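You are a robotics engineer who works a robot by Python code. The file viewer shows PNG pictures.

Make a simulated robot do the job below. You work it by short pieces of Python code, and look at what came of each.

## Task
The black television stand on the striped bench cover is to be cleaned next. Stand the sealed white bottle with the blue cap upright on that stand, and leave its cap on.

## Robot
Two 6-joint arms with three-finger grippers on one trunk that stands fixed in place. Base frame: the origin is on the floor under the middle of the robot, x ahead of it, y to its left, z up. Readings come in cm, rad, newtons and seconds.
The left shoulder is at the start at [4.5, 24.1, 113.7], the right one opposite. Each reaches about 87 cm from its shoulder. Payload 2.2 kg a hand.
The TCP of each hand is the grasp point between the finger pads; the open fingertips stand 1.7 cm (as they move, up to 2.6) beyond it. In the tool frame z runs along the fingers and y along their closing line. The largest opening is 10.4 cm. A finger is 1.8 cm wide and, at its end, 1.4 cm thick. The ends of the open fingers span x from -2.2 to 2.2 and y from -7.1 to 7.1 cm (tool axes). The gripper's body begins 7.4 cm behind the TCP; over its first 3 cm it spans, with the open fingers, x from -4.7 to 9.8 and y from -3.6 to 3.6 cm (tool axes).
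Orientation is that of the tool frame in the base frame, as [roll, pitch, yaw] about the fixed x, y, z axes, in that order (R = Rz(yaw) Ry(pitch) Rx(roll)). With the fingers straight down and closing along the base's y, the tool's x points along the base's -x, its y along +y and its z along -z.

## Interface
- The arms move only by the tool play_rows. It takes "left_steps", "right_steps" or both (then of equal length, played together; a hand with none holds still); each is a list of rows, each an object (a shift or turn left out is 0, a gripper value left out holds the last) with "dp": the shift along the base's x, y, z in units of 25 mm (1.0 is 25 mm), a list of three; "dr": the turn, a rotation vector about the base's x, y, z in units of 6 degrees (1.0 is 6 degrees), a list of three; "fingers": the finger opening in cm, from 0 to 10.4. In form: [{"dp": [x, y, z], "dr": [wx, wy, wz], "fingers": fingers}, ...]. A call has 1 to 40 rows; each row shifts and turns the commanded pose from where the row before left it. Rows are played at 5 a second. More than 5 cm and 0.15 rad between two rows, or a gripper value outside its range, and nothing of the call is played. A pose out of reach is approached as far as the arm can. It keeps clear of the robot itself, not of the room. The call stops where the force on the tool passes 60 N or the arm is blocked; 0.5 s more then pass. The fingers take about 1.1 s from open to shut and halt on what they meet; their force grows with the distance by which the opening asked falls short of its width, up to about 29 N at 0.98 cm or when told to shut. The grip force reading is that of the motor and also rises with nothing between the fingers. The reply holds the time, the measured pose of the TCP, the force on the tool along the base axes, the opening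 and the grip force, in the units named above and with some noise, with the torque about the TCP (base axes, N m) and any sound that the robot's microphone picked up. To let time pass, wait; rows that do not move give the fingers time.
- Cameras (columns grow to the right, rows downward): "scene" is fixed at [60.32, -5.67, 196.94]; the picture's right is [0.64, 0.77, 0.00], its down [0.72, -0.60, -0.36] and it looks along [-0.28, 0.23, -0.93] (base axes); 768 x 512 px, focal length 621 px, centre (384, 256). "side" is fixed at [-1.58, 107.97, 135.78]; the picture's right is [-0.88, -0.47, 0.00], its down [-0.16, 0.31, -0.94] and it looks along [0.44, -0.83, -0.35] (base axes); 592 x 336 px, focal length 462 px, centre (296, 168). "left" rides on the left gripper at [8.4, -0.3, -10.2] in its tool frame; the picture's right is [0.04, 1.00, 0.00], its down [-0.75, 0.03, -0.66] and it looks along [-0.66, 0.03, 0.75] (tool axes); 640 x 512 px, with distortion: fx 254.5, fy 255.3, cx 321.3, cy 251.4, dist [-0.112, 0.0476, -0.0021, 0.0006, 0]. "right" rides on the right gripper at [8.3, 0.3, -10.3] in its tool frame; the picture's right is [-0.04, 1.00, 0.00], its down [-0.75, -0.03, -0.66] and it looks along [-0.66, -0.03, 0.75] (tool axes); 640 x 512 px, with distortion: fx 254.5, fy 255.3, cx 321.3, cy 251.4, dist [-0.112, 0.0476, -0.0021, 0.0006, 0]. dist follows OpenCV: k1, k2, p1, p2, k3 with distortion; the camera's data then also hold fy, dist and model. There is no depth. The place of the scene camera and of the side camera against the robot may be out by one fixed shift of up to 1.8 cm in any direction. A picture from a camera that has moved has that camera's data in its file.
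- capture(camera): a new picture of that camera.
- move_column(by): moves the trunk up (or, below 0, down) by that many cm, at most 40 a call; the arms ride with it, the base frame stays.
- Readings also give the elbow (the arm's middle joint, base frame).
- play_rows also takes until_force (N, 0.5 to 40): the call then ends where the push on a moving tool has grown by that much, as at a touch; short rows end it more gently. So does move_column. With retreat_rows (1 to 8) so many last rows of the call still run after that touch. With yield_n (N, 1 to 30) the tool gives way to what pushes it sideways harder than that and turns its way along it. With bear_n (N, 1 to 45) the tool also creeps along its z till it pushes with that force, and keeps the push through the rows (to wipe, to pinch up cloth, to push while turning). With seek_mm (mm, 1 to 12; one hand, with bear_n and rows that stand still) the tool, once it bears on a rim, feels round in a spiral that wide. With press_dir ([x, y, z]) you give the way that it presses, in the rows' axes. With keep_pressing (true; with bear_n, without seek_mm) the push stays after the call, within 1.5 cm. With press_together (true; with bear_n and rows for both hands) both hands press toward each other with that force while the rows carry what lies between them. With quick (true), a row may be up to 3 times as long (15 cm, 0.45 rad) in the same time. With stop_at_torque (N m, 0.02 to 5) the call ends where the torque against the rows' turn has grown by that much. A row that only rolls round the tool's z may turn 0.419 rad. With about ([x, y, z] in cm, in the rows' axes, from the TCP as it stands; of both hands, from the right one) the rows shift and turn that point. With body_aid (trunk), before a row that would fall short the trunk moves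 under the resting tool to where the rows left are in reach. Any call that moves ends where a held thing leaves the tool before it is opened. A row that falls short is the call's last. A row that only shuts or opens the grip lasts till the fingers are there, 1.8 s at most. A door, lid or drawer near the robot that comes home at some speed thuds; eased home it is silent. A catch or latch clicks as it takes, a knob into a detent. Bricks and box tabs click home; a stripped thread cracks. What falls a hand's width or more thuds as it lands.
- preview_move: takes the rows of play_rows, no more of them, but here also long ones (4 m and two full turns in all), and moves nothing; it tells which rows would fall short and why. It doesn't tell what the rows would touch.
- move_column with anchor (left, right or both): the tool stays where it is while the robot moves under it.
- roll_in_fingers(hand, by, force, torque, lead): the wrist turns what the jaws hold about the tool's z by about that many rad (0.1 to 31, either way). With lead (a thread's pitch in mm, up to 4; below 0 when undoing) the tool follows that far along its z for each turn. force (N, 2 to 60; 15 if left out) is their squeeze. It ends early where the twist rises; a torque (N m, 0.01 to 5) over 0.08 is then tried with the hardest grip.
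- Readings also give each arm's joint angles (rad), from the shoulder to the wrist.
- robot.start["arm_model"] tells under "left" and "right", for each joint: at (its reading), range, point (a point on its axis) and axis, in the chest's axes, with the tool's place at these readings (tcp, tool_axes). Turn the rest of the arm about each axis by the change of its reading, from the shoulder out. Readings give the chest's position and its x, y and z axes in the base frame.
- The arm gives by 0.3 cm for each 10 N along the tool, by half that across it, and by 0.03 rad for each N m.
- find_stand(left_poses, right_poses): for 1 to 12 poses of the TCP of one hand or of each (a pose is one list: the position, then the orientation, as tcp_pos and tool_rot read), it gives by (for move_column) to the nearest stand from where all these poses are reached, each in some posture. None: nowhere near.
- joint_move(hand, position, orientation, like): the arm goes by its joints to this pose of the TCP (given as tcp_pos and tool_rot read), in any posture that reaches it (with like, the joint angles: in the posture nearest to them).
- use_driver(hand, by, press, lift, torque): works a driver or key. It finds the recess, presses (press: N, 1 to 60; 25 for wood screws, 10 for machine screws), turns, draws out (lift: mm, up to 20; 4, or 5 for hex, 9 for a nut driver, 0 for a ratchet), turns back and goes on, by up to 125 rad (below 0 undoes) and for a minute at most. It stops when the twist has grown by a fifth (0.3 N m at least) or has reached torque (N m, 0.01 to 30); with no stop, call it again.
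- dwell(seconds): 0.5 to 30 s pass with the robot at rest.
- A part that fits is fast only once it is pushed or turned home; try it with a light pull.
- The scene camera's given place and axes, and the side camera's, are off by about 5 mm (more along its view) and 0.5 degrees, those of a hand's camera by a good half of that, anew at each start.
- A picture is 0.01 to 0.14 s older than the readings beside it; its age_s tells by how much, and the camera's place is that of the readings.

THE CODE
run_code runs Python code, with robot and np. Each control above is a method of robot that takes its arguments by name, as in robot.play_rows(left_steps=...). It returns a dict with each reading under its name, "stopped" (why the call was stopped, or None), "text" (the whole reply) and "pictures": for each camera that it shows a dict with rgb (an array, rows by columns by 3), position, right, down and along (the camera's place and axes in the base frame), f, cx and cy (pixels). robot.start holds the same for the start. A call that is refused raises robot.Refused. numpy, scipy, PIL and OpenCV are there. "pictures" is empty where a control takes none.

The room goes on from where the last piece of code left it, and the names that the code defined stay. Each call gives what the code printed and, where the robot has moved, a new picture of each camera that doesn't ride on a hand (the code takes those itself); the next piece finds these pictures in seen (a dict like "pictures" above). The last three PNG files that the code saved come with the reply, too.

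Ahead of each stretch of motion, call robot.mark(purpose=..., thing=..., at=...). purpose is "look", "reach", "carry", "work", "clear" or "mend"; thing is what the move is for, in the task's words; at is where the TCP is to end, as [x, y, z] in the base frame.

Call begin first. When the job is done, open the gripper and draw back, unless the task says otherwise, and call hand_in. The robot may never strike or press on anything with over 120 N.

Request:
begin()

```text
The code runs in /workdir/runs/start0.
t: 0.0
left_tcp_pos: [39.09, 52.23, 117.65]
left_tool_rot: [3.14, 0.0, 3.141]
left_wrist_force: [0.4, -0.7, -1.1]
left_ft_torque: [0.01, -0.01, 0.0]
left_grip_width: 10.38
left_grip_force: 0.0
left_joint angles: [0.094, 2.302, 0.0, 1.559, 2.302, -1.578, -0.009]
left_elbow: [7.7, 49.92, 136.75]
right_tcp_pos: [28.01, -32.98, 111.7]
right_tool_rot: [3.14, -0.001, 3.141]
right_wrist_force: [0.6, -0.1, -0.6]
right_ft_torque: [0.01, 0.01, -0.03]
right_grip_width: 10.4
right_grip_force: 0.0
right_joint angles: [0.387, 2.484, 0.0, 2.332, -0.663, 1.251, -2.683]
right_elbow: [-0.43, -44.97, 140.9]
trunk travel left (down, up): [-33.1, 41.1]
chest position: [2.56, -0.09, 113.87]
chest axes: [[0.9954, 0.0, -0.0959], [0.0, 1.0, -0.0001], [0.0959, 0.0001, 0.9954]]
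at 0 s; pictures: scene, side
```

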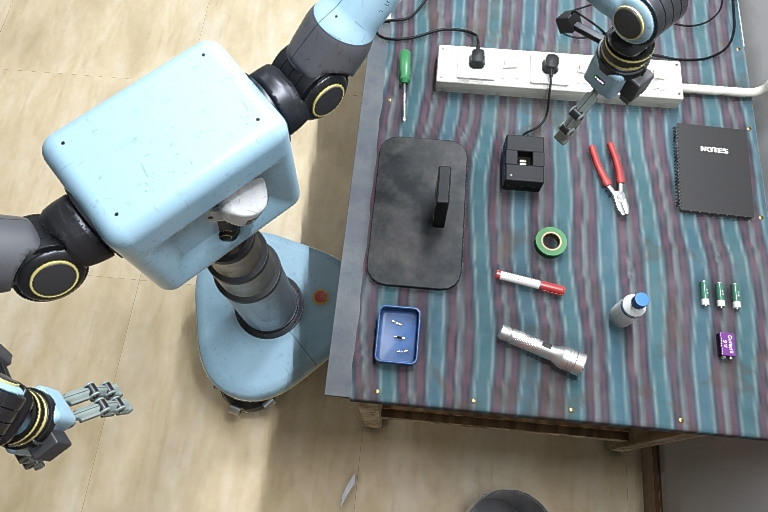

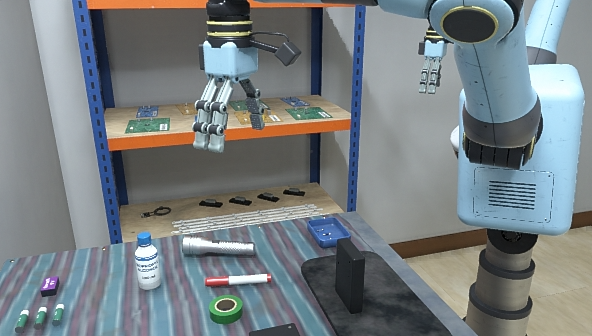

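```python
from PIL import Image
import cv2
print(robot.start.keys())
P=robot.start['pictures']
for k,v in P.items():
    print(k,{a:b for a,b in v.items() if a!='rgb'})
def crop(p,x0,y0,x1,y1,s,name):
    im=Image.fromarray(p['rgb'][y0:y1,x0:x1]).resize(((x1-x0)*s,(y1-y0)*s),Image.BICUBIC); im.save(name)
crop(P['scene'],340,110,680,400,3,'a.png')
crop(P['side'],100,190,460,336,3,'b.png')
r=robot.capture(camera='left')
print(r['text'])
L0=r['pictures']['left']
Image.fromarray(L0['rgb']).save('c.png')
print({a:b for a,b in L0.items() if a!='rgb'})
print(robot.start['arm_model'])
```

```text
dict_keys(['stopped', 'text', 't', 'left_tcp_pos', 'left_tool_rot', 'left_wrist_force', 'left_ft_torque', 'left_grip_width', 'left_grip_force', 'left_joint angles', 'left_elbow', 'right_tcp_pos', 'right_tool_rot', 'right_wrist_force', 'right_ft_torque', 'right_grip_width', 'right_grip_force', 'right_joint angles', 'right_elbow', 'trunk travel left (down, up)', 'chest position', 'chest axes', 'pictures', 'arm_model'])
scene {'position': array([ 60.32,  -5.67, 196.94]), 'right': array([0.6394, 0.7688, 0.    ]), 'down': array([ 0.7165, -0.5959, -0.3626]), 'along': array([-0.2788,  0.2319, -0.9319]), 'f': 620.8, 'cx': 384.0, 'cy': 256.0, 'age_s': 0.094}
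right {'position': array([ 19.69, -32.75, 121.93]), 'right': array([3.910e-02, 9.992e-01, 6.000e-04]), 'down': array([ 0.7541, -0.0299,  0.6561]), 'along': array([ 0.6557, -0.0252, -0.7547]), 'f': 254.5, 'cx': 321.3, 'cy': 251.4, 'fy': 255.3, 'dist': array([-0.112 ,  0.0476, -0.0021,  0.0006,  0.    ]), 'model': 'radial', 'age_s': 0.081}
left {'position': array([ 30.86,  51.88, 127.94]), 'right': array([-0.0422,  0.9991, -0.0012]), 'down': array([0.7542, 0.0327, 0.6558]), 'along': array([ 0.6552,  0.0269, -0.755 ]), 'f': 254.5, 'cx': 321.3, 'cy': 251.4, 'fy': 255.3, 'dist': array([-0.112 ,  0.0476, -0.0021,  0.0006,  0.    ]), 'model': 'radial', 'age_s': 0.086}
side {'position': array([ -1.58, 107.97, 135.78]), 'right': array([-0.8843, -0.4669,  0.    ]), 'down': array([-0.1618,  0.3064, -0.938 ]), 'along': array([ 0.438 , -0.8295, -0.3465]), 'f': 461.6, 'cx': 296.0, 'cy': 168.0, 'age_s': 0.089}
taken
{'position': array([ 30.86,  51.88, 127.94]), 'right': array([-0.0422,  0.9991, -0.0012]), 'down': array([0.7542, 0.0327, 0.6558]), 'along': array([ 0.6552,  0.0269, -0.755 ]), 'f': 254.5, 'cx': 321.3, 'cy': 251.4, 'fy': 255.3, 'dist': array([-0.112 ,  0.0476, -0.0021,  0.0006,  0.    ]), 'model': 'radial', 'age_s': 0.086}
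{'left': {'at': [0.0946, 2.30226, 0.0, 1.55928, 2.30279, -1.57743, -0.0082], 'range': [[-1.15192, 2.96706], [-0.40143, 2.56563], [0.0, 0.0], [0.03491, 2.51327], [-2.86234, 2.86234], [-2.00713, 2.00713], [-3.00197, 3.00197]], 'point': [[1.97, 17.01, 0.02], [1.97, 24.11, 0.02], [1.32, 31.77, 6.87], [2.83, 49.65, 23.14], [12.68, 52.0, 26.19], [34.11, 52.18, 28.4], [34.64, 52.18, 22.92]], 'axis': [[0.0, -1.0, -0.0001], [0.9955, 0.0, 0.0947], [0.0, 0.0, 0.0], [0.0705, 0.668, -0.7408], [-0.9947, -0.0086, -0.1023], [0.0085, -1.0, 0.0013], [-0.0958, 0.0004, 0.9954]], 'slides': [False, False, False, False, False, False, False], 'tcp': [36.14, 52.17, 7.28], 'tool_axes': [[-0.9954, -0.0003, -0.0958], [-0.0003, 1.0, -0.0005], [0.0958, -0.0004, -0.9954]]}, 'right': {'at': [0.38729, 2.48378, 0.0, 2.33106, -0.66375, 1.25123, -2.68257], 'range': [[-1.15192, 2.96706], [-0.40143, 2.56563], [0.0, 0.0], [0.03491, 2.51327], [-2.86234, 2.86234], [-2.00713, 2.00713], [-3.00197, 3.00197]], 'point': [[1.97, -17.03, 0.02], [1.97, -24.13, 0.02], [-1.11, -30.42, 7.56], [-5.47, -45.12, 26.31], [4.7, -42.19, 26.38], [23.59, -33.11, 21.4], [24.11, -33.11, 15.92]], 'axis': [[0.0, -1.0, -0.0001], [-0.9259, 0.0, -0.3778], [0.0, 0.0, 0.0], [-0.231, 0.7912, 0.5662], [0.8769, 0.4214, -0.2311], [-0.4416, 0.8962, -0.0415], [0.0956, 0.001, -0.9954]], 'slides': [False, False, False, False, False, False, False], 'tcp': [25.62, -33.09, 0.28], 'tool_axes': [[-0.9954, -0.0006, -0.0956], [-0.0007, 1.0, 0.0009], [0.0956, 0.001, -0.9954]]}}
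at 0 s; pictures: a.png, b.png, c.png
```

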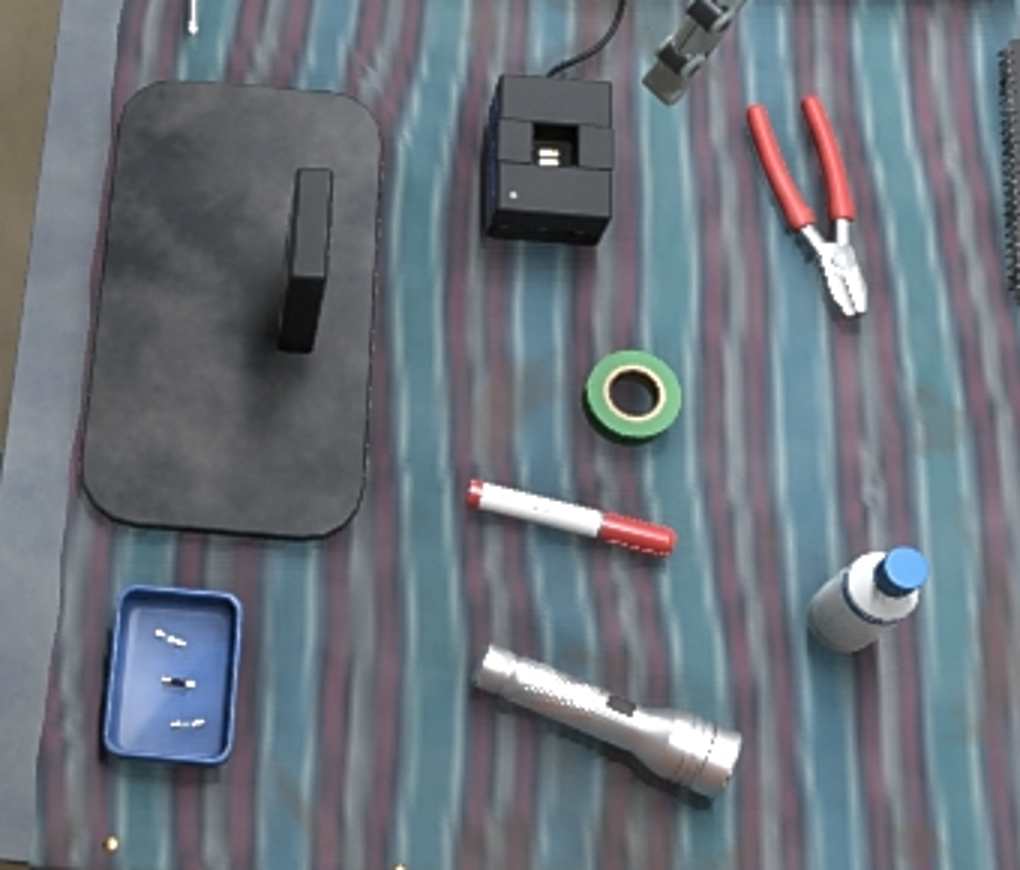

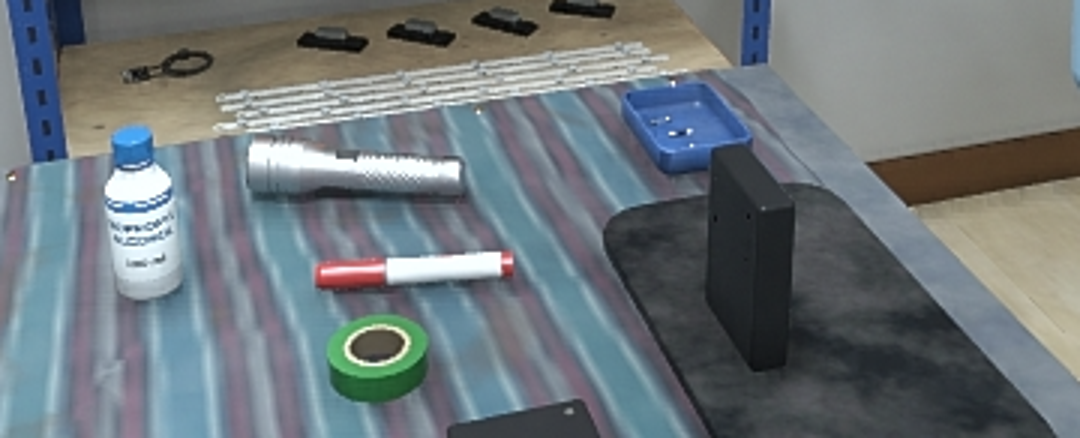

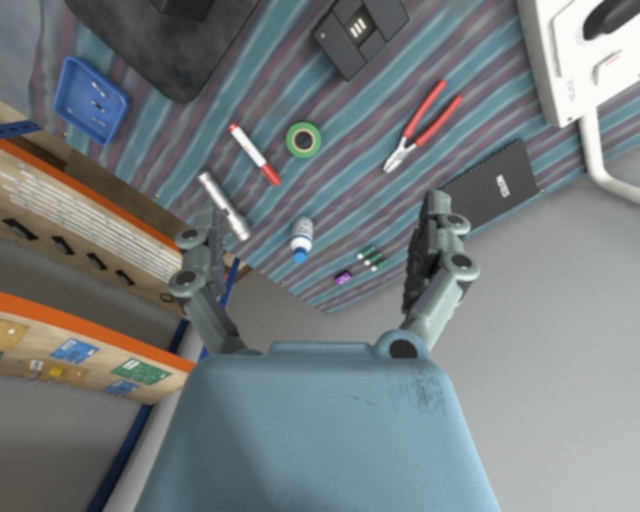

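```python
def ray(p,u,v):
    if 'dist' in p:
        K=np.array([[p['f'],0,p['cx']],[0,p['fy'],p['cy']],[0,0,1]])
        xy=cv2.undistortPointsIter(np.array([[[u,v]]],float),K,np.array(p['dist']),None,None,(3,100,1e-9))[0,0]
    else: xy=[(u-p['cx'])/p['f'],(v-p['cy'])/p['f']]
    d=p['along']+xy[0]*p['right']+xy[1]*p['down']
    return np.array(p['position']),d/np.linalg.norm(d)
def tri(*obs):
    A=np.zeros((3,3));b=np.zeros(3);R=[]
    for p,u,v in obs:
        o,d=ray(p,u,v);M=np.eye(3)-np.outer(d,d);A+=M;b+=M@o;R.append((o,M))
    x=np.linalg.solve(A,b)
    return x.round(2),[round(float(np.linalg.norm(M@(x-o))),2) for o,M in R]
def onz(p,u,v,z):
    o,d=ray(p,u,v);return (o+d*(z-o[2])/d[2]).round(2)
def proj(p,X):
    X=np.atleast_2d(X)-p['position']
    c=np.stack([X@p['right'],X@p['down'],X@p['along']],1)
    if 'dist' in p:
        K=np.array([[p['f'],0,p['cx']],[0,p['fy'],p['cy']],[0,0,1]])
        return cv2.projectPoints(c,np.zeros(3),np.zeros(3),K,np.array(p['dist']))[0][:,0]
    return c[:,:2]/c[:,2:]*p['f']+[p['cx'],p['cy']]
S=P['scene'];D=P['side']
def s3(u,v):return (S,340+(u+.5)/3-.5,110+(v+.5)/3-.5)
def d3(u,v):return (D,100+(u+.5)/3-.5,190+(v+.5)/3-.5)
print('cap top',tri(s3(905,568),d3(131,133)),tri(s3(905,568),d3(131,133),(L0,300,258)))
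print('tape',tri(s3(633,393),d3(378,343)),tri(s3(633,393),d3(378,343),(L0,304,141)))
print('marker end',tri(s3(470,493),d3(514,263)),tri(s3(470,493),d3(514,263),(L0,232,126)))
print('marker end2',tri(s3(677,541),d3(316,275)),tri(s3(677,541),d3(316,275),(L0,278,183)))
print('led',tri(s3(514,194),d3(569,411)),tri(s3(514,194),d3(569,411),(L0,322,35)))
print('post',tri(s3(300,170),d3(760,210)),tri(s3(331,171),d3(795,205)),tri(s3(289,276),d3(745,145)),tri(s3(324,277),d3(712,148)))
print('post',tri(s3(331,171),d3(760,210)),tri(s3(300,170),d3(795,205)))
print('pin',tri(s3(112,843),d3(672,81)),tri((S,474,401),d3(478,110)),tri((S,681,420),d3(11,177)))
crop(S,595,280,665,340,12,'a.png')
crop(D,120,222,180,298,12,'b.png')
crop(L0,270,205,335,275,12,'c.png')
```

```text
cap top (array([63.94, 50.04, 91.63]), [0.44, 0.44]) (array([64.04, 49.65, 91.73]), [0.63, 0.44, 0.52])
tape (array([44.32, 50.44, 81.96]), [0.55, 0.55]) (array([44.67, 49.95, 82.09]), [0.69, 0.76, 0.74])
marker end (array([42.23, 37.57, 80.85]), [0.64, 0.64]) (array([42.61, 37.19, 81.11]), [0.63, 0.93, 0.75])
marker end2 (array([53.34, 45.46, 81.15]), [0.68, 0.68]) (array([53.53, 44.93, 81.34]), [0.9, 0.75, 0.74])
led (array([29.09, 53.43, 84.69]), [0.55, 0.55]) (array([29.58, 52.69, 84.62]), [0.92, 0.81, 1.02])
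post (array([22.16, 40.46, 92.45]), [0.47, 0.47]) (array([21.84, 41.05, 93.  ]), [1.45, 1.45]) (array([26.51, 34.53, 92.65]), [0.48, 0.48]) (array([28.06, 36.1 , 92.81]), [0.42, 0.42])
post (array([22.73, 41.49, 92.74]), [0.42, 0.42]) (array([21.26, 40.01, 92.68]), [0.56, 0.56])
pin (array([44.82,  5.01, 80.07]), [0.44, 0.44]) (array([57.69, 17.56, 79.85]), [0.55, 0.55]) (array([84.55, 44.32, 79.81]), [0.55, 0.55])
at 0 s; pictures: a.png, b.png, c.png
```

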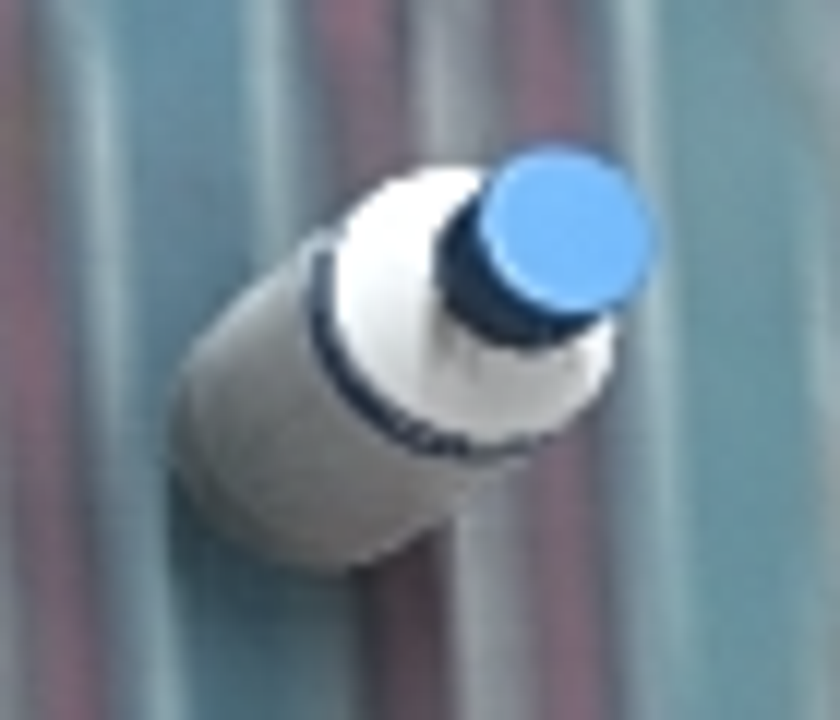

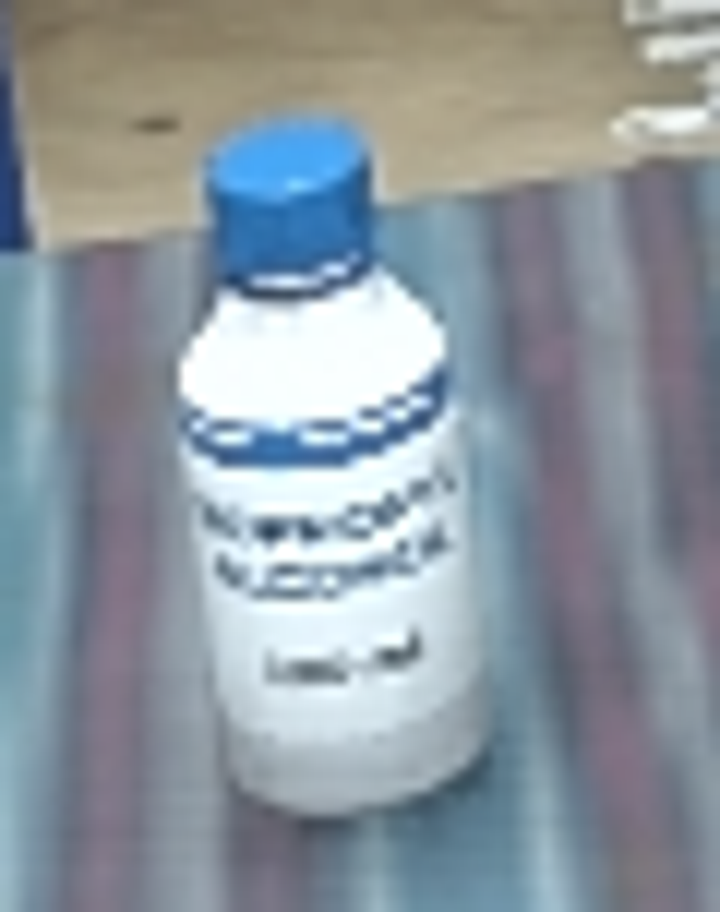

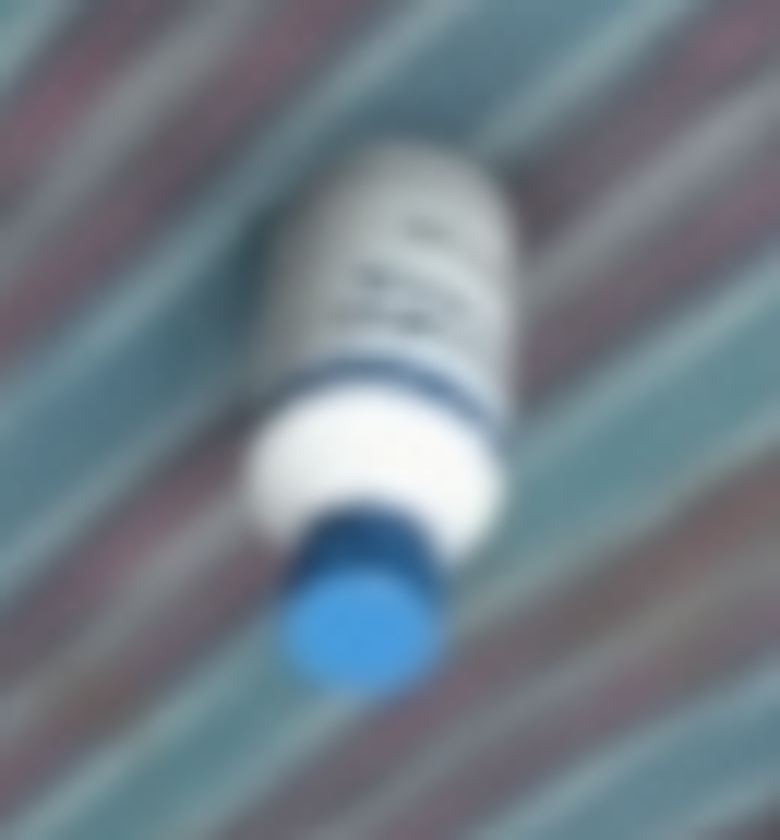

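```python
from scipy.spatial.transform import Rotation as Rot
for n,(u,v) in dict(tl=(120,80),tr=(385,95),br=(358,542),bl=(78,520),pb1=(278,350),pb2=(311,352),spot=(215,435)).items():
    print(n,onz(*s3(u,v),80.8))
print(onz(*d3(754,370),80.8),onz(*d3(786,366),80.8),onz(*d3(707,298),80.8))
R0=Rot.from_euler('xyz',[np.pi,0,np.pi])
def ori(yaw,tilt): return Rot.from_euler('z',yaw,degrees=True)*Rot.from_euler('y',-tilt,degrees=True)*R0
p0=np.array(robot.start['left_tcp_pos']);Rs=Rot.from_euler('xyz',robot.start['left_tool_rot'])
def row(pa,Ra,pb,Rb,f=None):
    d={'dp':((np.array(pb)-pa)/2.5).tolist(),'dr':(np.degrees((Rb*Ra.inv()).as_rotvec())/6).tolist()}
    if f is not None:d['fingers']=float(f)
    return d
for yaw,tilt in [(23,0),(23,10),(23,15),(30,20),(40,25)]:
    R=ori(yaw,tilt)
    pts=[p0,np.array([60,48,99.]),np.array([64,49.5,86.]),np.array([64,49.5,97.]),np.array([33,26,97.]),np.array([33,26,87.])]
    rows=[row(pts[i],Rs if i==0 else R,pts[i+1],R) for i in range(5)]
    print(yaw,tilt,R.apply([0,0,1]).round(2),robot.preview_move(left_steps=rows)['text'])
    print(robot.find_stand(left_poses=[list(p)+list(R.as_euler('xyz')) for p in pts[1:]])['text'])
```

```text
tl [ 3.55 40.33 80.8 ]
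tr [16.73 54.22 80.8 ]
br [40.56 29.93 80.8 ]
bl [27.66 16.79 80.8 ]
pb1 [26.89 35.   80.8 ]
pb2 [28.44 36.63 80.8 ]
spot [28.86 27.64 80.8 ]
[22.59 40.32 80.8 ] [20.97 39.03 80.8 ] [28.14 34.74 80.8 ]
23 0 [-0.  0. -1.] left hand would fall short: row 1, 2, 3, 4, 5 (row 1: joint 2 at its end (1 is at the shoulder); short by 8.9 cm and 0.122 rad; the last pose is in reach with the trunk moved by 20.0 cm; with body_aid the robot looks for a place from which the rows are in reach)
by: None
23 10 [ 0.16  0.07 -0.98] left hand would fall short: row 1, 2, 3, 4, 5 (row 1: joint 2 at its end (1 is at the shoulder); short by 5.8 cm and 0.087 rad; the last pose is in reach with the trunk moved by 15.0 cm; with body_aid the robot looks for a place from which the rows are in reach)
by: None
23 15 [ 0.24  0.1  -0.97] left hand would fall short: row 1, 2, 3, 4, 5 (row 1: joint 2 at its end (1 is at the shoulder); short by 4.2 cm and 0.07 rad; the last pose is in reach with the trunk moved by 15.0 cm; with body_aid the robot looks for a place from which the rows are in reach)
by: None
30 20 [ 0.3   0.17 -0.94] left hand would fall short: row 1, 2, 3, 4, 5 (row 1: joint 2 at its end (1 is at the shoulder); short by 3.7 cm and 0.07 rad; the last pose is in reach with the trunk moved by 10.0 cm; with body_aid the robot looks for a place from which the rows are in reach)
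by: None
40 25 [ 0.32  0.27 -0.91] left hand would fall short: row 1, 2, 3, 4, 5 (row 1: joint 2 at its end (1 is at the shoulder); short by 4.8 cm and 0.14 rad; the last pose is in reach with the trunk moved by 30.0 cm; with body_aid the robot looks for a place from which the rows are in reach)
by: None
at 0 s; pictures: scene, side
```

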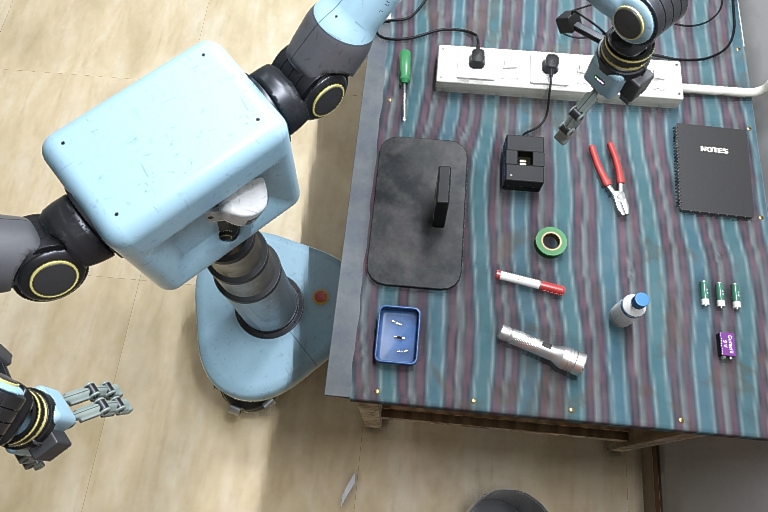

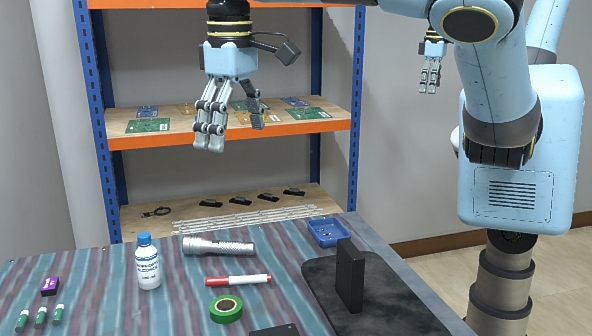

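```python
from scipy.optimize import least_squares
M=robot.start['arm_model']['left']
at=np.array(M['at']);rng=np.array(M['range']);PT=np.array(M['point']);AX=np.array(M['axis'])
CP=np.array(robot.start['chest position']);CA=np.array(robot.start['chest axes']).T
idx=[0,1,3,4,5,6]
def rod(a,t):
    K=np.array([[0,-a[2],a[1]],[a[2],0,-a[0]],[-a[1],a[0],0]]);return np.eye(3)+np.sin(t)*K+(1-np.cos(t))*K@K
TA=np.array(M['tool_axes'])
print(CA@TA, CA@TA.T)
TA=TA if abs((CA@TA)[0,2])<abs((CA@TA.T)[0,2]) else TA.T
def fk(q6,cp=CP,ca=CA,full=False):
    R=np.eye(3);t=np.zeros(3);pts=[]
    for k,i in enumerate(idx):
        pts.append(cp+ca@(R@PT[i]+t))
        Ri=rod(AX[i]/np.linalg.norm(AX[i]),q6[k]-at[i]);t=R@(PT[i]-Ri@PT[i])+t;R=R@Ri
    p=cp+ca@(R@np.array(M['tcp'])+t);Rm=ca@R@TA
    return (p,Rm,pts) if full else (p,Rm)
print(fk(at[idx],full=True))
def ik(p,R,q0,cp=CP,ca=CA):
    Rm=R.as_matrix()
    def f(q):
        a,b=fk(q,cp,ca);return np.r_[a-p,20*(b-Rm).ravel()]
    s=least_squares(f,np.clip(q0,rng[idx,0]+1e-4,rng[idx,1]-1e-4),bounds=(rng[idx,0],rng[idx,1]),max_nfev=40)
    return s.x,np.linalg.norm(s.fun)
import time
t0=time.time()
for name,p in [('pick',[64,49.5,86]),('pick up',[63,48,94]),('place',[30,26,87]),('place up',[30,26,96])]:
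    print(name)
    for tilt in [0,15,30,45,60]:
        s=''
        for yaw in [-90,-60,-45,-30,-15,0,15,30,45]:
            q,e=ik(np.array(p,float),ori(yaw,tilt),at[idx])
            m=np.minimum(q-rng[idx,0],rng[idx,1]-q)
            s+=f' {yaw}:{e:4.1f}/{m.min():.2f}j{idx[m.argmin()]+1}'
        print(tilt,s)
print(time.time()-t0)
```

```text
[[-9.8163394e-01 -3.3698000e-04 -1.9081818e-01]
 [-2.9042000e-04  9.9999996e-01 -5.9954000e-04]
 [ 1.9081821e-01 -4.6939000e-04 -9.8163389e-01]] [[-1.00000838e+00 -3.46570000e-04 -9.95400000e-05]
 [-3.09580000e-04  9.99999950e-01 -4.99540000e-04]
 [ 9.95700000e-05 -5.68930000e-04 -1.00000834e+00]]
(array([ 39.231908,  52.080728, 117.645469]), array([[-1.00000838e+00, -3.46570000e-04, -9.95400000e-05],
       [-3.09580000e-04,  9.99999950e-01, -4.99540000e-04],
       [ 9.95700000e-05, -5.68930000e-04, -1.00000834e+00]]), [array([  4.522856,  16.920002, 113.699284]), array([  4.522856,  24.020002, 113.698574]), array([  7.596108,  49.562314, 136.627194]), array([ 17.693293,  51.912619, 138.718314]), array([ 39.236654,  52.09284 , 138.862993]), array([ 39.238684,  52.092292, 133.357374])])
pick
0  -90: 6.4/0.00j2 -60: 6.4/0.00j5 -45: 6.4/0.00j2 -30: 6.4/0.00j2 -15: 6.4/0.00j2 0: 6.4/0.00j2 15: 6.4/0.00j2 30: 6.4/0.00j2 45: 6.4/0.00j2
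15  -90: 9.1/0.00j2 -60: 7.5/0.00j2 -45: 6.4/0.00j2 -30: 5.0/0.00j2 -15: 3.8/0.00j5 0: 2.9/0.00j2 15: 3.2/0.00j2 30: 4.2/0.00j2 45: 5.2/0.00j2
30  -90:14.2/0.00j5 -60:11.4/0.00j5 -45: 9.4/0.00j5 -30: 7.1/0.00j5 -15: 4.4/0.00j5 0: 1.4/0.00j5 15: 0.8/0.00j2 30: 2.8/0.00j2 45: 4.9/0.00j2
45  -90:18.5/0.00j5 -60:14.3/0.00j5 -45:12.0/0.00j5 -30: 9.6/0.00j5 -15: 0.0/0.16j2 0: 0.0/0.11j2 15: 0.0/0.03j2 30: 2.2/0.00j2 45: 5.2/0.00j2
60  -90: 7.8/0.14j6 -60: 0.8/0.15j4 -45: 0.0/0.66j6 -30: 0.0/0.97j6 -15: 0.0/0.14j1 0: 0.0/0.16j2 15: 1.1/0.00j5 30: 2.3/0.00j2 45: 6.0/0.00j2
pick up
0  -90: 5.8/0.00j2 -60: 5.8/0.00j2 -45: 5.8/0.00j2 -30: 5.8/0.00j2 -15: 5.8/0.00j2 0: 5.8/0.00j2 15: 5.8/0.00j2 30: 5.8/0.00j2 45: 5.8/0.00j2
15  -90: 7.4/0.00j5 -60: 5.7/0.00j5 -45: 4.4/0.00j5 -30: 3.1/0.00j2 -15: 2.0/0.00j2 0: 2.1/0.00j2 15: 2.9/0.00j2 30: 3.9/0.00j2 45: 5.0/0.00j2
30  -90:12.2/0.00j5 -60: 9.0/0.00j5 -45: 6.9/0.00j5 -30: 4.5/0.00j5 -15: 1.9/0.00j5 0: 0.0/0.04j2 15: 0.4/0.00j2 30: 2.4/0.00j2 45: 4.6/0.00j2
45  -90:16.3/0.00j5 -60:11.4/0.00j5 -45: 8.8/0.00j5 -30: 6.2/0.00j5 -15: 3.1/0.00j5 0: 0.0/0.16j2 15: 0.0/0.06j2 30: 1.6/0.00j2 45: 4.6/0.00j2
60  -90:19.2/0.00j5 -60:12.9/0.00j5 -45:10.0/0.00j5 -30: 7.5/0.00j5 -15: 0.0/0.32j2 0: 0.0/0.26j2 15: 0.0/0.11j2 30: 1.3/0.00j2 45: 5.1/0.00j2
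place
0  -90: 3.0/0.00j2 -60: 3.0/0.00j2 -45: 3.0/0.00j4 -30: 3.0/0.00j2 -15: 3.0/0.00j2 0: 3.0/0.00j2 15: 3.0/0.00j2 30: 3.0/0.00j2 45: 3.0/0.00j2
15  -90: 0.0/0.03j4 -60: 1.5/0.00j4 -45: 2.5/0.00j4 -30: 3.4/0.00j4 -15: 4.2/0.00j4 0: 4.9/0.00j4 15: 5.6/0.00j4 30: 6.2/0.00j4 45: 6.7/0.00j2
30  -90: 0.0/0.11j4 -60: 2.1/0.00j4 -45: 3.8/0.00j4 -30: 5.6/0.00j4 -15: 7.3/0.00j4 0: 8.4/0.00j4 15: 9.2/0.00j2 30:10.0/0.00j2 45:10.7/0.00j2
45  -90: 1.2/0.25j4 -60: 4.8/0.03j4 -45: 5.5/0.00j4 -30: 6.7/0.00j4 -15: 8.5/0.00j4 0:10.3/0.00j4 15:11.7/0.00j2 30:13.1/0.00j2 45:14.3/0.00j2
60  -90: 1.2/0.34j5 -60: 6.0/0.18j4 -45: 5.7/0.00j4 -30: 5.1/0.00j4 -15: 6.2/0.00j4 0: 7.6/0.00j4 15: 7.3/0.00j2 30:13.9/0.00j4 45:16.5/0.00j2
place up
0  -90: 3.0/0.00j2 -60: 3.0/0.00j2 -45: 3.0/0.00j2 -30: 3.0/0.00j2 -15: 3.0/0.00j2 0: 3.0/0.00j2 15: 3.0/0.00j2 30: 3.0/0.00j2 45: 3.0/0.00j2
15  -90: 0.0/0.01j4 -60: 1.9/0.00j4 -45: 3.0/0.00j4 -30: 3.9/0.00j4 -15: 4.6/0.00j2 0: 5.3/0.00j4 15: 5.9/0.00j2 30: 6.4/0.00j4 45: 6.8/0.00j4
30  -90: 0.5/0.08j4 -60: 3.2/0.00j4 -45: 5.0/0.00j4 -30: 6.8/0.00j4 -15: 8.4/0.00j4 0: 9.3/0.00j4 15:10.0/0.00j4 30:10.6/0.00j2 45:11.1/0.00j4
45  -90: 2.8/0.20j4 -60: 6.5/0.00j4 -45: 8.0/0.00j4 -30: 9.8/0.00j4 -15:11.7/0.00j4 0:13.4/0.00j4 15:14.1/0.00j2 30:14.8/0.00j2 45:15.3/0.00j2
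60  -90: 3.8/0.33j4 -60: 9.4/0.03j4 -45:10.5/0.00j4 -30:11.8/0.00j4 -15:13.0/0.00j4 0:14.7/0.00j4 15:16.5/0.00j1 30:18.5/0.00j2 45:19.1/0.00j2
2.7603626251220703
at 0 s; pictures: none, as the robot has not moved
```

```python
AXn=[AX[i]/np.linalg.norm(AX[i]) for i in idx]
lo,hi=rng[idx,0],rng[idx,1]
def fkJ(q,cp,ca):
    R=np.eye(3);t=np.zeros(3);pts=[];ax=[]
    for k,i in enumerate(idx):
        pts.append(cp+ca@(R@PT[i]+t));ax.append(ca@R@AXn[k])
        Ri=rod(AXn[k],q[k]-at[i]);t=R@(PT[i]-Ri@PT[i])+t;R=R@Ri
    p=cp+ca@(R@np.array(M['tcp'])+t);pts=np.array(pts);ax=np.array(ax)
    return p,ca@R@TA,np.r_[np.cross(ax,p-pts).T,20*ax.T]
def ikf(p,Rm,q0,dz=0,n=25,cp=None,ca=None):
    q=np.array(q0,float);cp=CP+[0,0,dz] if cp is None else cp;ca=CA if ca is None else ca
    for _ in range(n):
        a,b,J=fkJ(q,cp,ca)
        e=np.r_[p-a,20*cv2.Rodrigues(Rm@b.T)[0].ravel()]
        if np.linalg.norm(e)<0.02:break
        dq=J.T@np.linalg.solve(J@J.T+0.5*np.eye(6),e);q+=dq*min(1,0.4/np.abs(dq).max())
    m=np.minimum(q-lo,hi-q)
    return q,np.linalg.norm(e),m.min(),idx[m.argmin()]+1
C=np.array([22.1,35.3]);U=np.array([0.712,-0.702]);V=np.array([0.702,0.712])
def box(x,y,z,n=4): return np.array(np.meshgrid(np.linspace(*x,n),np.linspace(*y,n),np.linspace(*z,n))).reshape(3,-1).T
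G=np.r_[box((-2.2,2.2),(-6.5,6.5),(-7.4,2.4),5),box((-4.7,4.7),(-4.5,4.5),(-25,-7.4),6),box((4.7,12),(-3,3),(-14,-7.4))]
def postclear(p,Rm):
    X=p+G@Rm.T;u=(X[:,:2]-C)@U;v=(X[:,:2]-C)@V
    d=np.stack([np.abs(u)-3.8,np.abs(v-4.2)-1.2,X[:,2]-92.8],1)
    return np.linalg.norm(np.maximum(d,0),axis=1).min()
t0=time.time()
for dz in [0,10,20]:
  for tilt in [30,35,40,45,55]:
    s=''
    for yaw in [-20,-10,-5,0,5,10,15]:
        q=at[idx]
        for a in np.linspace(0.2,1,5):
            q,e,m,j=ikf(p0+a*(np.array([64,49.5,86])-p0),ori(yaw*a,tilt*a).as_matrix(),q,dz*a)
        s+=f' | {yaw}: {e:.1f} {m:.2f}j{j} q6={q[4]:.2f}'
    print(dz,tilt,s)
for dz in [0,10,20]:
  for tilt in [35,45]:
    res=[]
    for (u,v) in [(11,0),(11,-3),(11,3.5),(6,-3.5),(0,-3.5),(-6,-3.5),(-11,-3),(-11,0),(-11,3.5)]:
        p=np.r_[C+u*U+v*V,87]
        for yaw in range(-165,46,15):
            Rm=ori(yaw,tilt).as_matrix();c=postclear(p,Rm)
            if c<1.5:continue
            q=at[idx]
            for a in [.33,.66,1]:
                q,e,m,j=ikf(p0+a*(p-p0),ori(yaw*a,tilt*a).as_matrix(),q,dz*a,n=12)
            if e<0.1 and m>0:res.append((round(m,2),j,u,v,yaw,round(c,1),q.round(2).tolist()))
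    print(dz,tilt)
    for x in sorted(res,reverse=True)[:10]:print('   ',*x)
print(time.time()-t0)
```

```text
0 30  | -20: 0.0 -0.59j5 q6=-0.50 | -10: 0.0 -0.48j5 q6=-0.36 | -5: 0.0 -0.39j5 q6=-0.31 | 0: 0.0 -0.25j5 q6=-0.26 | 5: 0.0 -0.07j5 q6=-0.23 | 10: 0.0 -0.01j2 q6=-0.21 | 15: 0.0 -0.03j2 q6=-0.21
0 35  | -20: 0.0 -0.78j5 q6=-0.44 | -10: 0.0 -0.74j5 q6=-0.28 | -5: 0.0 -0.67j5 q6=-0.21 | 0: 0.0 -0.53j5 q6=-0.14 | 5: 0.0 -0.15j5 q6=-0.09 | 10: 0.0 0.02j2 q6=-0.08 | 15: 0.0 -0.01j2 q6=-0.11
0 40  | -20: 0.0 -1.02j5 q6=-0.42 | -10: 0.0 -1.15j5 q6=-0.24 | -5: 0.0 -1.28j5 q6=-0.16 | 0: 0.0 0.09j2 q6=0.09 | 5: 0.0 0.06j2 q6=0.05 | 10: 0.0 -0.51j5 q6=0.08 | 15: 0.0 0.01j2 q6=-0.14
0 45  | -20: 0.0 -1.27j5 q6=-0.43 | -10: 0.0 -1.60j5 q6=-0.26 | -5: 0.0 0.13j2 q6=0.20 | 0: 0.0 0.11j2 q6=0.17 | 5: 0.0 0.09j2 q6=0.18 | 10: 0.0 0.06j2 q6=-0.21 | 15: 0.0 0.03j2 q6=-0.25
0 55  | -20: 0.0 -1.67j5 q6=-0.54 | -10: 0.0 0.18j1 q6=0.42 | -5: 0.0 0.18j2 q6=0.41 | 0: 0.0 -0.19j7 q6=-0.41 | 5: 0.0 -0.03j7 q6=-0.44 | 10: 0.0 0.08j7 q6=-0.47 | 15: 0.0 0.05j2 q6=-0.51
10 30  | -20: 0.0 -0.98j5 q6=-0.49 | -10: 0.0 -1.00j5 q6=-0.35 | -5: 0.0 -1.00j5 q6=-0.28 | 0: 0.0 -0.97j5 q6=-0.22 | 5: 0.0 -0.90j5 q6=-0.16 | 10: 0.0 -0.69j5 q6=-0.11 | 15: 0.0 -0.23j5 q6=-0.08
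10 35  | -20: 0.0 -1.22j5 q6=-0.48 | -10: 0.0 -1.36j5 q6=-0.32 | -5: 0.0 -1.47j5 q6=-0.25 | 0: 0.0 -1.63j5 q6=-0.19 | 5: 0.0 -0.05j1 q6=0.13 | 10: 0.0 -0.05j2 q6=0.08 | 15: 0.0 -0.07j2 q6=0.07
10 40  | -20: 0.0 -1.45j5 q6=-0.50 | -10: 0.0 -1.72j5 q6=-0.35 | -5: 0.0 -1.91j5 q6=-0.29 | 0: 0.0 -0.06j1 q6=0.25 | 5: 0.0 -0.06j1 q6=0.22 | 10: 0.0 -0.05j1 q6=0.21 | 15: 0.0 -0.10j7 q6=-0.21
10 45  | -20: 0.0 -1.65j5 q6=-0.55 | -10: 0.0 -1.97j5 q6=-0.42 | -5: 0.0 -2.19j5 q6=-0.38 | 0: 0.0 -0.08j1 q6=0.35 | 5: 0.0 -0.40j7 q6=-0.34 | 10: 0.0 -0.24j7 q6=-0.34 | 15: 0.0 -0.09j7 q6=-0.35
10 55  | -20: 0.0 -0.21j1 q6=0.71 | -10: 0.0 -0.16j1 q6=0.62 | -5: 0.0 -0.14j1 q6=0.60 | 0: 0.0 -0.13j1 q6=0.59 | 5: 0.0 -0.27j7 q6=-0.59 | 10: 0.0 -0.19j7 q6=-0.60 | 15: 0.0 -0.11j7 q6=-0.61
20 30  | -20: 0.0 -1.21j5 q6=-0.58 | -10: 0.0 -1.28j5 q6=-0.43 | -5: 0.0 -1.32j5 q6=-0.36 | 0: 0.0 -1.34j5 q6=-0.29 | 5: 0.0 -1.36j5 q6=-0.23 | 10: 0.0 -1.34j5 q6=-0.17 | 15: 0.0 -1.24j5 q6=-0.12
20 35  | -20: 0.0 -1.44j5 q6=-0.58 | -10: 0.0 -1.60j5 q6=-0.43 | -5: 0.0 -1.70j5 q6=-0.36 | 0: 0.0 -0.40j1 q6=0.29 | 5: 0.0 -0.38j1 q6=0.24 | 10: 0.0 -2.18j5 q6=-0.18 | 15: 0.0 -0.37j1 q6=0.14
20 40  | -20: 0.0 -1.64j5 q6=-0.61 | -10: 0.0 -1.87j5 q6=-0.47 | -5: 0.0 -0.42j1 q6=0.41 | 0: 0.0 -0.40j1 q6=0.36 | 5: 0.0 -0.39j1 q6=0.31 | 10: 0.0 -0.38j1 q6=0.28 | 15: 0.0 -0.37j1 q6=0.25
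20 45  | -20: 0.0 -1.81j5 q6=-0.67 | -10: 0.0 -0.47j1 q6=0.54 | -5: 0.0 -0.44j1 q6=0.49 | 0: 0.0 -0.42j1 q6=0.45 | 5: 0.0 -0.41j1 q6=0.42 | 10: 0.0 -0.40j1 q6=0.40 | 15: 0.0 -0.39j7 q6=-0.38
20 55  | -20: 0.0 -2.07j5 q6=-0.81 | -10: 0.0 -0.54j1 q6=0.72 | -5: 0.0 -0.51j1 q6=0.69 | 0: 0.0 -0.48j1 q6=0.66 | 5: 0.0 -0.47j7 q6=-0.65 | 10: 0.0 -0.45j1 q6=-0.63 | 15: 0.0 -0.45j1 q6=-0.63
0 35
0 45
10 35
10 45
20 35
    0.18 4 11 -3 15 2.7 [-0.62, -0.12, 2.34, -0.21, -1.01, 0.21]
    0.12 4 0 -3.5 30 2.4 [-0.87, 0.21, 2.4, -0.33, -0.97, 0.85]
    0.12 2 6 -3.5 45 3.3 [-0.66, -0.28, 2.34, -0.58, -1.07, 0.69]
    0.11 4 -6 -3.5 45 3.3 [-0.97, 0.34, 2.4, -0.43, -1.06, 1.28]
    0.09 2 11 -3 30 2.1 [-0.59, -0.31, 2.31, -0.45, -1.02, 0.37]
    0.09 1 -6 -3.5 30 3.7 [-1.06, 0.54, 2.39, -0.41, -0.9, 1.28]
    0.02 1 -11 -3 45 2.9 [-1.13, 0.65, 2.37, -0.47, -1.03, 1.65]
20 45
    0.24 4 11 -3 -15 2.3 [-0.72, 0.34, 2.27, 0.28, -0.65, -0.07]
    0.22 4 11 -3 0 2.8 [-0.72, 0.09, 2.29, -0.0, -0.69, 0.1]
    0.19 4 0 -3.5 30 2.3 [-0.93, 0.09, 2.33, -0.59, -0.72, 0.95]
    0.07 1 -6 -3.5 30 3.6 [-1.08, 0.37, 2.31, -0.73, -0.72, 1.37]
    0.04 1 -11 -3 45 2.9 [-1.11, 0.42, 2.31, -0.77, -0.9, 1.64]
    0.03 2 11 -3 30 2.1 [-0.68, -0.37, 2.26, -0.58, -0.71, 0.45]
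    0.02 2 6 -3.5 45 3.2 [-0.73, -0.38, 2.27, -0.8, -0.78, 0.81]
1.775385856628418
at 0 s; pictures: none, as the robot has not moved
```

```python
qd=np.array([0.5,0.45,1.0,0,-0.7,0])
for dz in [15,20,25,30]:
  for tilt in [30,40,50]:
    print('dz',dz,'tilt',tilt)
    for nm,p,yaws in [('pick',[64,49.5,86],[10,25]),('place',np.r_[C+11*U-2*V,87],[0,15]),('above',np.r_[C+11*U-2*V,94],[0,15])]:
        for yaw in yaws:
            Rm=ori(yaw,tilt).as_matrix()
            q,e,m,j=ikf(np.array(p,float),Rm,qd if nm=='pick' else [-.6,0,2.2,0,-.8,0],dz,n=40)
            pts=fk(q,CP+[0,0,dz],CA,True)[2]
            print('    ',nm,yaw,f'e {e:.1f} m {m:.2f} j{j}',q.round(2),'elbow',pts[2].round(0),'clr',round(postclear(np.array(p),Rm),1))
```

```text
dz 15 tilt 30
     pick 10 e 0.0 m 0.86 j6 [ 0.63  0.48  1.09  0.43 -1.15 -0.04] elbow [ 23.  40. 104.] clr 20.1
     pick 25 e 0.0 m 0.82 j2 [ 0.64  0.42  1.11  0.23 -1.18  0.27] elbow [ 23.  38. 104.] clr 20.2
     place 0 e 0.0 m 0.02 j4 [-0.54  0.2   2.49  0.08 -1.32  0.16] elbow [-13.  31. 100.] clr 2.1
     place 15 e 0.0 m 0.03 j4 [-0.52 -0.05  2.49 -0.16 -1.36  0.21] elbow [-13.  22.  99.] clr 2.2
     above 0 e 0.0 m -0.16 j4 [-0.45  0.3   2.68  0.14 -1.59  0.26] elbow [-10.  34.  99.] clr 2.1
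     above 15 e 0.0 m -0.16 j4 [-0.42 -0.08  2.67 -0.17 -1.64  0.15] elbow [-10.  21.  97.] clr 2.3
dz 15 tilt 40
     pick 10 e 0.0 m 0.90 j2 [ 0.51  0.5   1.2   0.45 -0.96  0.  ] elbow [ 19.  40. 102.] clr 19.3
     pick 25 e 0.0 m 0.83 j2 [ 0.53  0.42  1.23  0.16 -1.02  0.35] elbow [ 20.  38. 102.] clr 19.4
     place 0 e 0.0 m 0.04 j4 [-0.67  0.19  2.47  0.02 -1.01  0.18] elbow [-17.  30. 102.] clr 2.1
     place 15 e 0.0 m 0.05 j4 [-0.65 -0.12  2.47 -0.21 -1.03  0.19] elbow [-16.  20. 102.] clr 2.2
     above 0 e 0.0 m -0.16 j4 [-0.62  0.29  2.68  0.05 -1.25  0.28] elbow [-15.  34. 102.] clr 2.1
     above 15 e 0.0 m -0.16 j4 [-0.59 -0.19  2.67 -0.21 -1.27  0.08] elbow [-15.  18. 101.] clr 2.2
dz 15 tilt 50
     pick 10 e 0.0 m 0.90 j2 [ 0.41  0.5   1.26  0.45 -0.74  0.04] elbow [ 17.  41. 101.] clr 16.1
     pick 25 e 0.0 m 0.82 j2 [ 0.43  0.42  1.28  0.06 -0.83  0.44] elbow [ 18.  38. 100.] clr 16.4
     place 0 e 0.0 m 0.10 j4 [-0.76  0.17  2.42 -0.04 -0.69  0.2 ] elbow [-19.  30. 104.] clr 2.1
     place 15 e 0.0 m 0.10 j4 [-0.74 -0.16  2.41 -0.27 -0.71  0.22] elbow [-19.  18. 104.] clr 2.2
     above 0 e 0.0 m -0.12 j4 [-0.77  0.27  2.64 -0.06 -0.91  0.3 ] elbow [-19.  33. 105.] clr 2.1
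     above 15 e 0.0 m -0.12 j4 [-0.74 -0.25  2.63 -0.21 -0.9   0.05] elbow [-18.  15. 104.] clr 2.3
dz 20 tilt 30
     pick 10 e 0.0 m 0.84 j2 [ 0.65  0.44  0.92  0.42 -1.   -0.1 ] elbow [ 23.  39. 109.] clr 20.1
     pick 25 e 0.0 m 0.79 j2 [ 0.65  0.39  0.95  0.21 -1.03  0.25] elbow [ 24.  37. 108.] clr 20.2
     place 0 e 0.0 m 0.17 j4 [-0.56  0.15  2.34  0.06 -1.16  0.11] elbow [-14.  29. 105.] clr 2.1
     place 15 e 0.0 m 0.18 j4 [-0.54 -0.04  2.34 -0.16 -1.19  0.25] elbow [-14.  23. 104.] clr 2.2
     above 0 e 0.0 m -0.03 j4 [-0.52  0.22  2.55  0.09 -1.39  0.19] elbow [-12.  32. 105.] clr 2.1
     above 15 e 0.0 m -0.03 j4 [-0.5  -0.06  2.54 -0.16 -1.43  0.2 ] elbow [-12.  22. 104.] clr 2.3
dz 20 tilt 40
     pick 10 e 0.0 m 0.85 j2 [ 0.53  0.45  1.04  0.45 -0.82 -0.07] elbow [ 20.  39. 107.] clr 19.3
     pick 25 e 0.0 m 0.79 j2 [ 0.54  0.39  1.06  0.14 -0.86  0.33] elbow [ 21.  37. 106.] clr 19.4
     place 0 e 0.0 m 0.20 j4 [-0.66  0.14  2.31  0.02 -0.86  0.13] elbow [-17.  29. 107.] clr 2.1
     place 15 e 0.0 m 0.20 j4 [-0.64 -0.09  2.31 -0.23 -0.89  0.26] elbow [-16.  21. 106.] clr 2.2
     above 0 e 0.0 m -0.02 j4 [-0.66  0.21  2.53  0.03 -1.07  0.2 ] elbow [-16.  31. 107.] clr 2.1
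     above 15 e 0.0 m -0.01 j4 [-0.64 -0.14  2.53 -0.21 -1.09  0.16] elbow [-16.  19. 106.] clr 2.2
dz 20 tilt 50
     pick 10 e 0.0 m 0.85 j2 [ 0.44  0.45  1.08  0.47 -0.6  -0.06] elbow [ 18.  39. 106.] clr 16.1
     pick 25 e 0.0 m 0.78 j2 [ 0.45  0.37  1.12  0.01 -0.67  0.45] elbow [ 18.  37. 105.] clr 16.4
     place 0 e 0.0 m 0.26 j4 [-0.73  0.13  2.25 -0.03 -0.55  0.15] elbow [-18.  28. 108.] clr 2.1
     place 15 e 0.0 m 0.27 j4 [-0.71 -0.12  2.25 -0.34 -0.58  0.34] elbow [-18.  20. 108.] clr 2.2
     above 0 e 0.0 m 0.03 j4 [-0.77  0.19  2.48 -0.05 -0.75  0.22] elbow [-19.  31. 110.] clr 2.1
     above 15 e 0.0 m 0.04 j4 [-0.75 -0.18  2.48 -0.25 -0.76  0.17] elbow [-19.  18. 109.] clr 2.3
dz 25 tilt 30
     pick 10 e 0.0 m 0.63 j4 [ 0.71  0.4   0.67  0.43 -0.82 -0.19] elbow [ 25.  37. 115.] clr 20.1
     pick 25 e 0.0 m 0.67 j4 [ 0.71  0.35  0.7   0.19 -0.84  0.21] elbow [ 25.  36. 114.] clr 20.2
     place 0 e 0.0 m 0.33 j4 [-0.55  0.11  2.18  0.05 -1.01  0.08] elbow [-14.  28. 110.] clr 2.1
     place 15 e 0.0 m 0.34 j4 [-0.54 -0.03  2.18 -0.17 -1.04  0.28] elbow [-13.  23. 109.] clr 2.2
     above 0 e 0.0 m 0.11 j4 [-0.56  0.17  2.4   0.07 -1.22  0.13] elbow [-14.  30. 110.] clr 2.1
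     above 15 e 0.0 m 0.11 j4 [-0.54 -0.05  2.4  -0.16 -1.25  0.23] elbow [-13.  22. 109.] clr 2.3
dz 25 tilt 40
     pick 10 e 0.0 m 0.77 j4 [ 0.58  0.41  0.81  0.48 -0.65 -0.18] elbow [ 22.  38. 112.] clr 19.3
     pick 25 e 0.0 m 0.75 j2 [ 0.58  0.35  0.84  0.11 -0.69  0.31] elbow [ 22.  36. 112.] clr 19.4
     place 0 e 0.0 m 0.37 j4 [-0.63  0.11  2.14  0.02 -0.72  0.09] elbow [-16.  28. 111.] clr 2.1
     place 15 e 0.0 m 0.33 j2 [-0.62 -0.07  2.14 -0.26 -0.75  0.33] elbow [-16.  22. 111.] clr 2.2
     above 0 e 0.0 m 0.14 j4 [-0.67  0.16  2.38  0.02 -0.92  0.14] elbow [-17.  29. 112.] clr 2.1
     above 15 e 0.0 m 0.14 j4 [-0.65 -0.1   2.37 -0.22 -0.94  0.23] elbow [-16.  21. 112.] clr 2.2
dz 25 tilt 50
     pick 10 e 0.0 m 0.81 j2 [ 0.5   0.4   0.85  0.57 -0.44 -0.23] elbow [ 20.  38. 111.] clr 16.1
     pick 25 e 0.0 m 0.74 j2 [ 0.5   0.33  0.89 -0.05 -0.49  0.47] elbow [ 20.  35. 110.] clr 16.4
     place 0 e 0.0 m 0.44 j4 [-0.68  0.1   2.07 -0.02 -0.42  0.12] elbow [-17.  27. 112.] clr 2.1
     place 15 e 0.0 m 0.31 j2 [-0.67 -0.09  2.07 -0.44 -0.47  0.47] elbow [-17.  21. 112.] clr 2.2
     above 0 e 0.0 m 0.20 j4 [-0.75  0.14  2.32 -0.04 -0.6   0.17] elbow [-19.  29. 114.] clr 2.1
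     above 15 e 0.0 m 0.20 j4 [-0.73 -0.14  2.31 -0.31 -0.63  0.29] elbow [-18.  19. 113.] clr 2.3
dz 30 tilt 30
     pick 10 e 1.2 m 0.02 j4 [ 0.96  0.35  0.05  0.53 -0.47 -0.46] elbow [ 31.  36. 125.] clr 20.1
     pick 25 e 0.6 m 0.04 j4 [ 0.96  0.32  0.08  0.19 -0.45  0.1 ] elbow [ 31.  35. 125.] clr 20.2
     place 0 e 0.0 m 0.49 j2 [-0.52  0.09  2.01  0.05 -0.87  0.05] elbow [-13.  27. 114.] clr 2.1
     place 15 e 0.0 m 0.38 j2 [-0.51 -0.03  2.   -0.18 -0.9   0.32] elbow [-12.  23. 114.] clr 2.2
     above 0 e 0.0 m 0.27 j4 [-0.56  0.13  2.25  0.06 -1.07  0.09] elbow [-14.  28. 115.] clr 2.1
     above 15 e 0.0 m 0.27 j4 [-0.54 -0.04  2.24 -0.16 -1.1   0.27] elbow [-13.  23. 114.] clr 2.3
dz 30 tilt 40
     pick 10 e 0.0 m 0.29 j4 [ 0.77  0.36  0.33  0.7  -0.39 -0.52] elbow [ 27.  36. 120.] clr 19.3
     pick 25 e 0.0 m 0.40 j4 [ 0.73  0.31  0.43  0.09 -0.42  0.27] elbow [ 26.  35. 119.] clr 19.4
     place 0 e 0.0 m 0.49 j2 [-0.58  0.09  1.96  0.03 -0.58  0.06] elbow [-15.  27. 115.] clr 2.1
     place 15 e 0.0 m 0.35 j2 [-0.57 -0.06  1.96 -0.31 -0.63  0.4 ] elbow [-14.  22. 115.] clr 2.2
     above 0 e 0.0 m 0.30 j4 [-0.65  0.12  2.21  0.02 -0.77  0.1 ] elbow [-16.  28. 117.] clr 2.1
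     above 15 e 0.0 m 0.30 j4 [-0.63 -0.08  2.21 -0.25 -0.8   0.3 ] elbow [-16.  21. 116.] clr 2.2
dz 30 tilt 50
     pick 10 e 0.0 m 0.36 j4 [ 0.67  0.36  0.4   1.12 -0.23 -0.89] elbow [ 25.  36. 118.] clr 16.1
     pick 25 e 0.0 m 0.46 j4 [ 0.64  0.3   0.49 -0.19 -0.23  0.55] elbow [ 24.  34. 117.] clr 16.4
     place 0 e 0.0 m 0.48 j2 [-0.62  0.08  1.88 -0.   -0.29  0.08] elbow [-16.  27. 116.] clr 2.1
     place 15 e 0.0 m 0.33 j2 [-0.61 -0.07  1.88 -0.59 -0.36  0.65] elbow [-15.  21. 116.] clr 2.2
     above 0 e 0.0 m 0.37 j4 [-0.7   0.11  2.15 -0.02 -0.47  0.13] elbow [-18.  28. 118.] clr 2.1
     above 15 e 0.0 m 0.30 j2 [-0.69 -0.1   2.14 -0.4  -0.51  0.41] elbow [-17.  20. 117.] clr 2.3
at 0 s; pictures: none, as the robot has not moved
```

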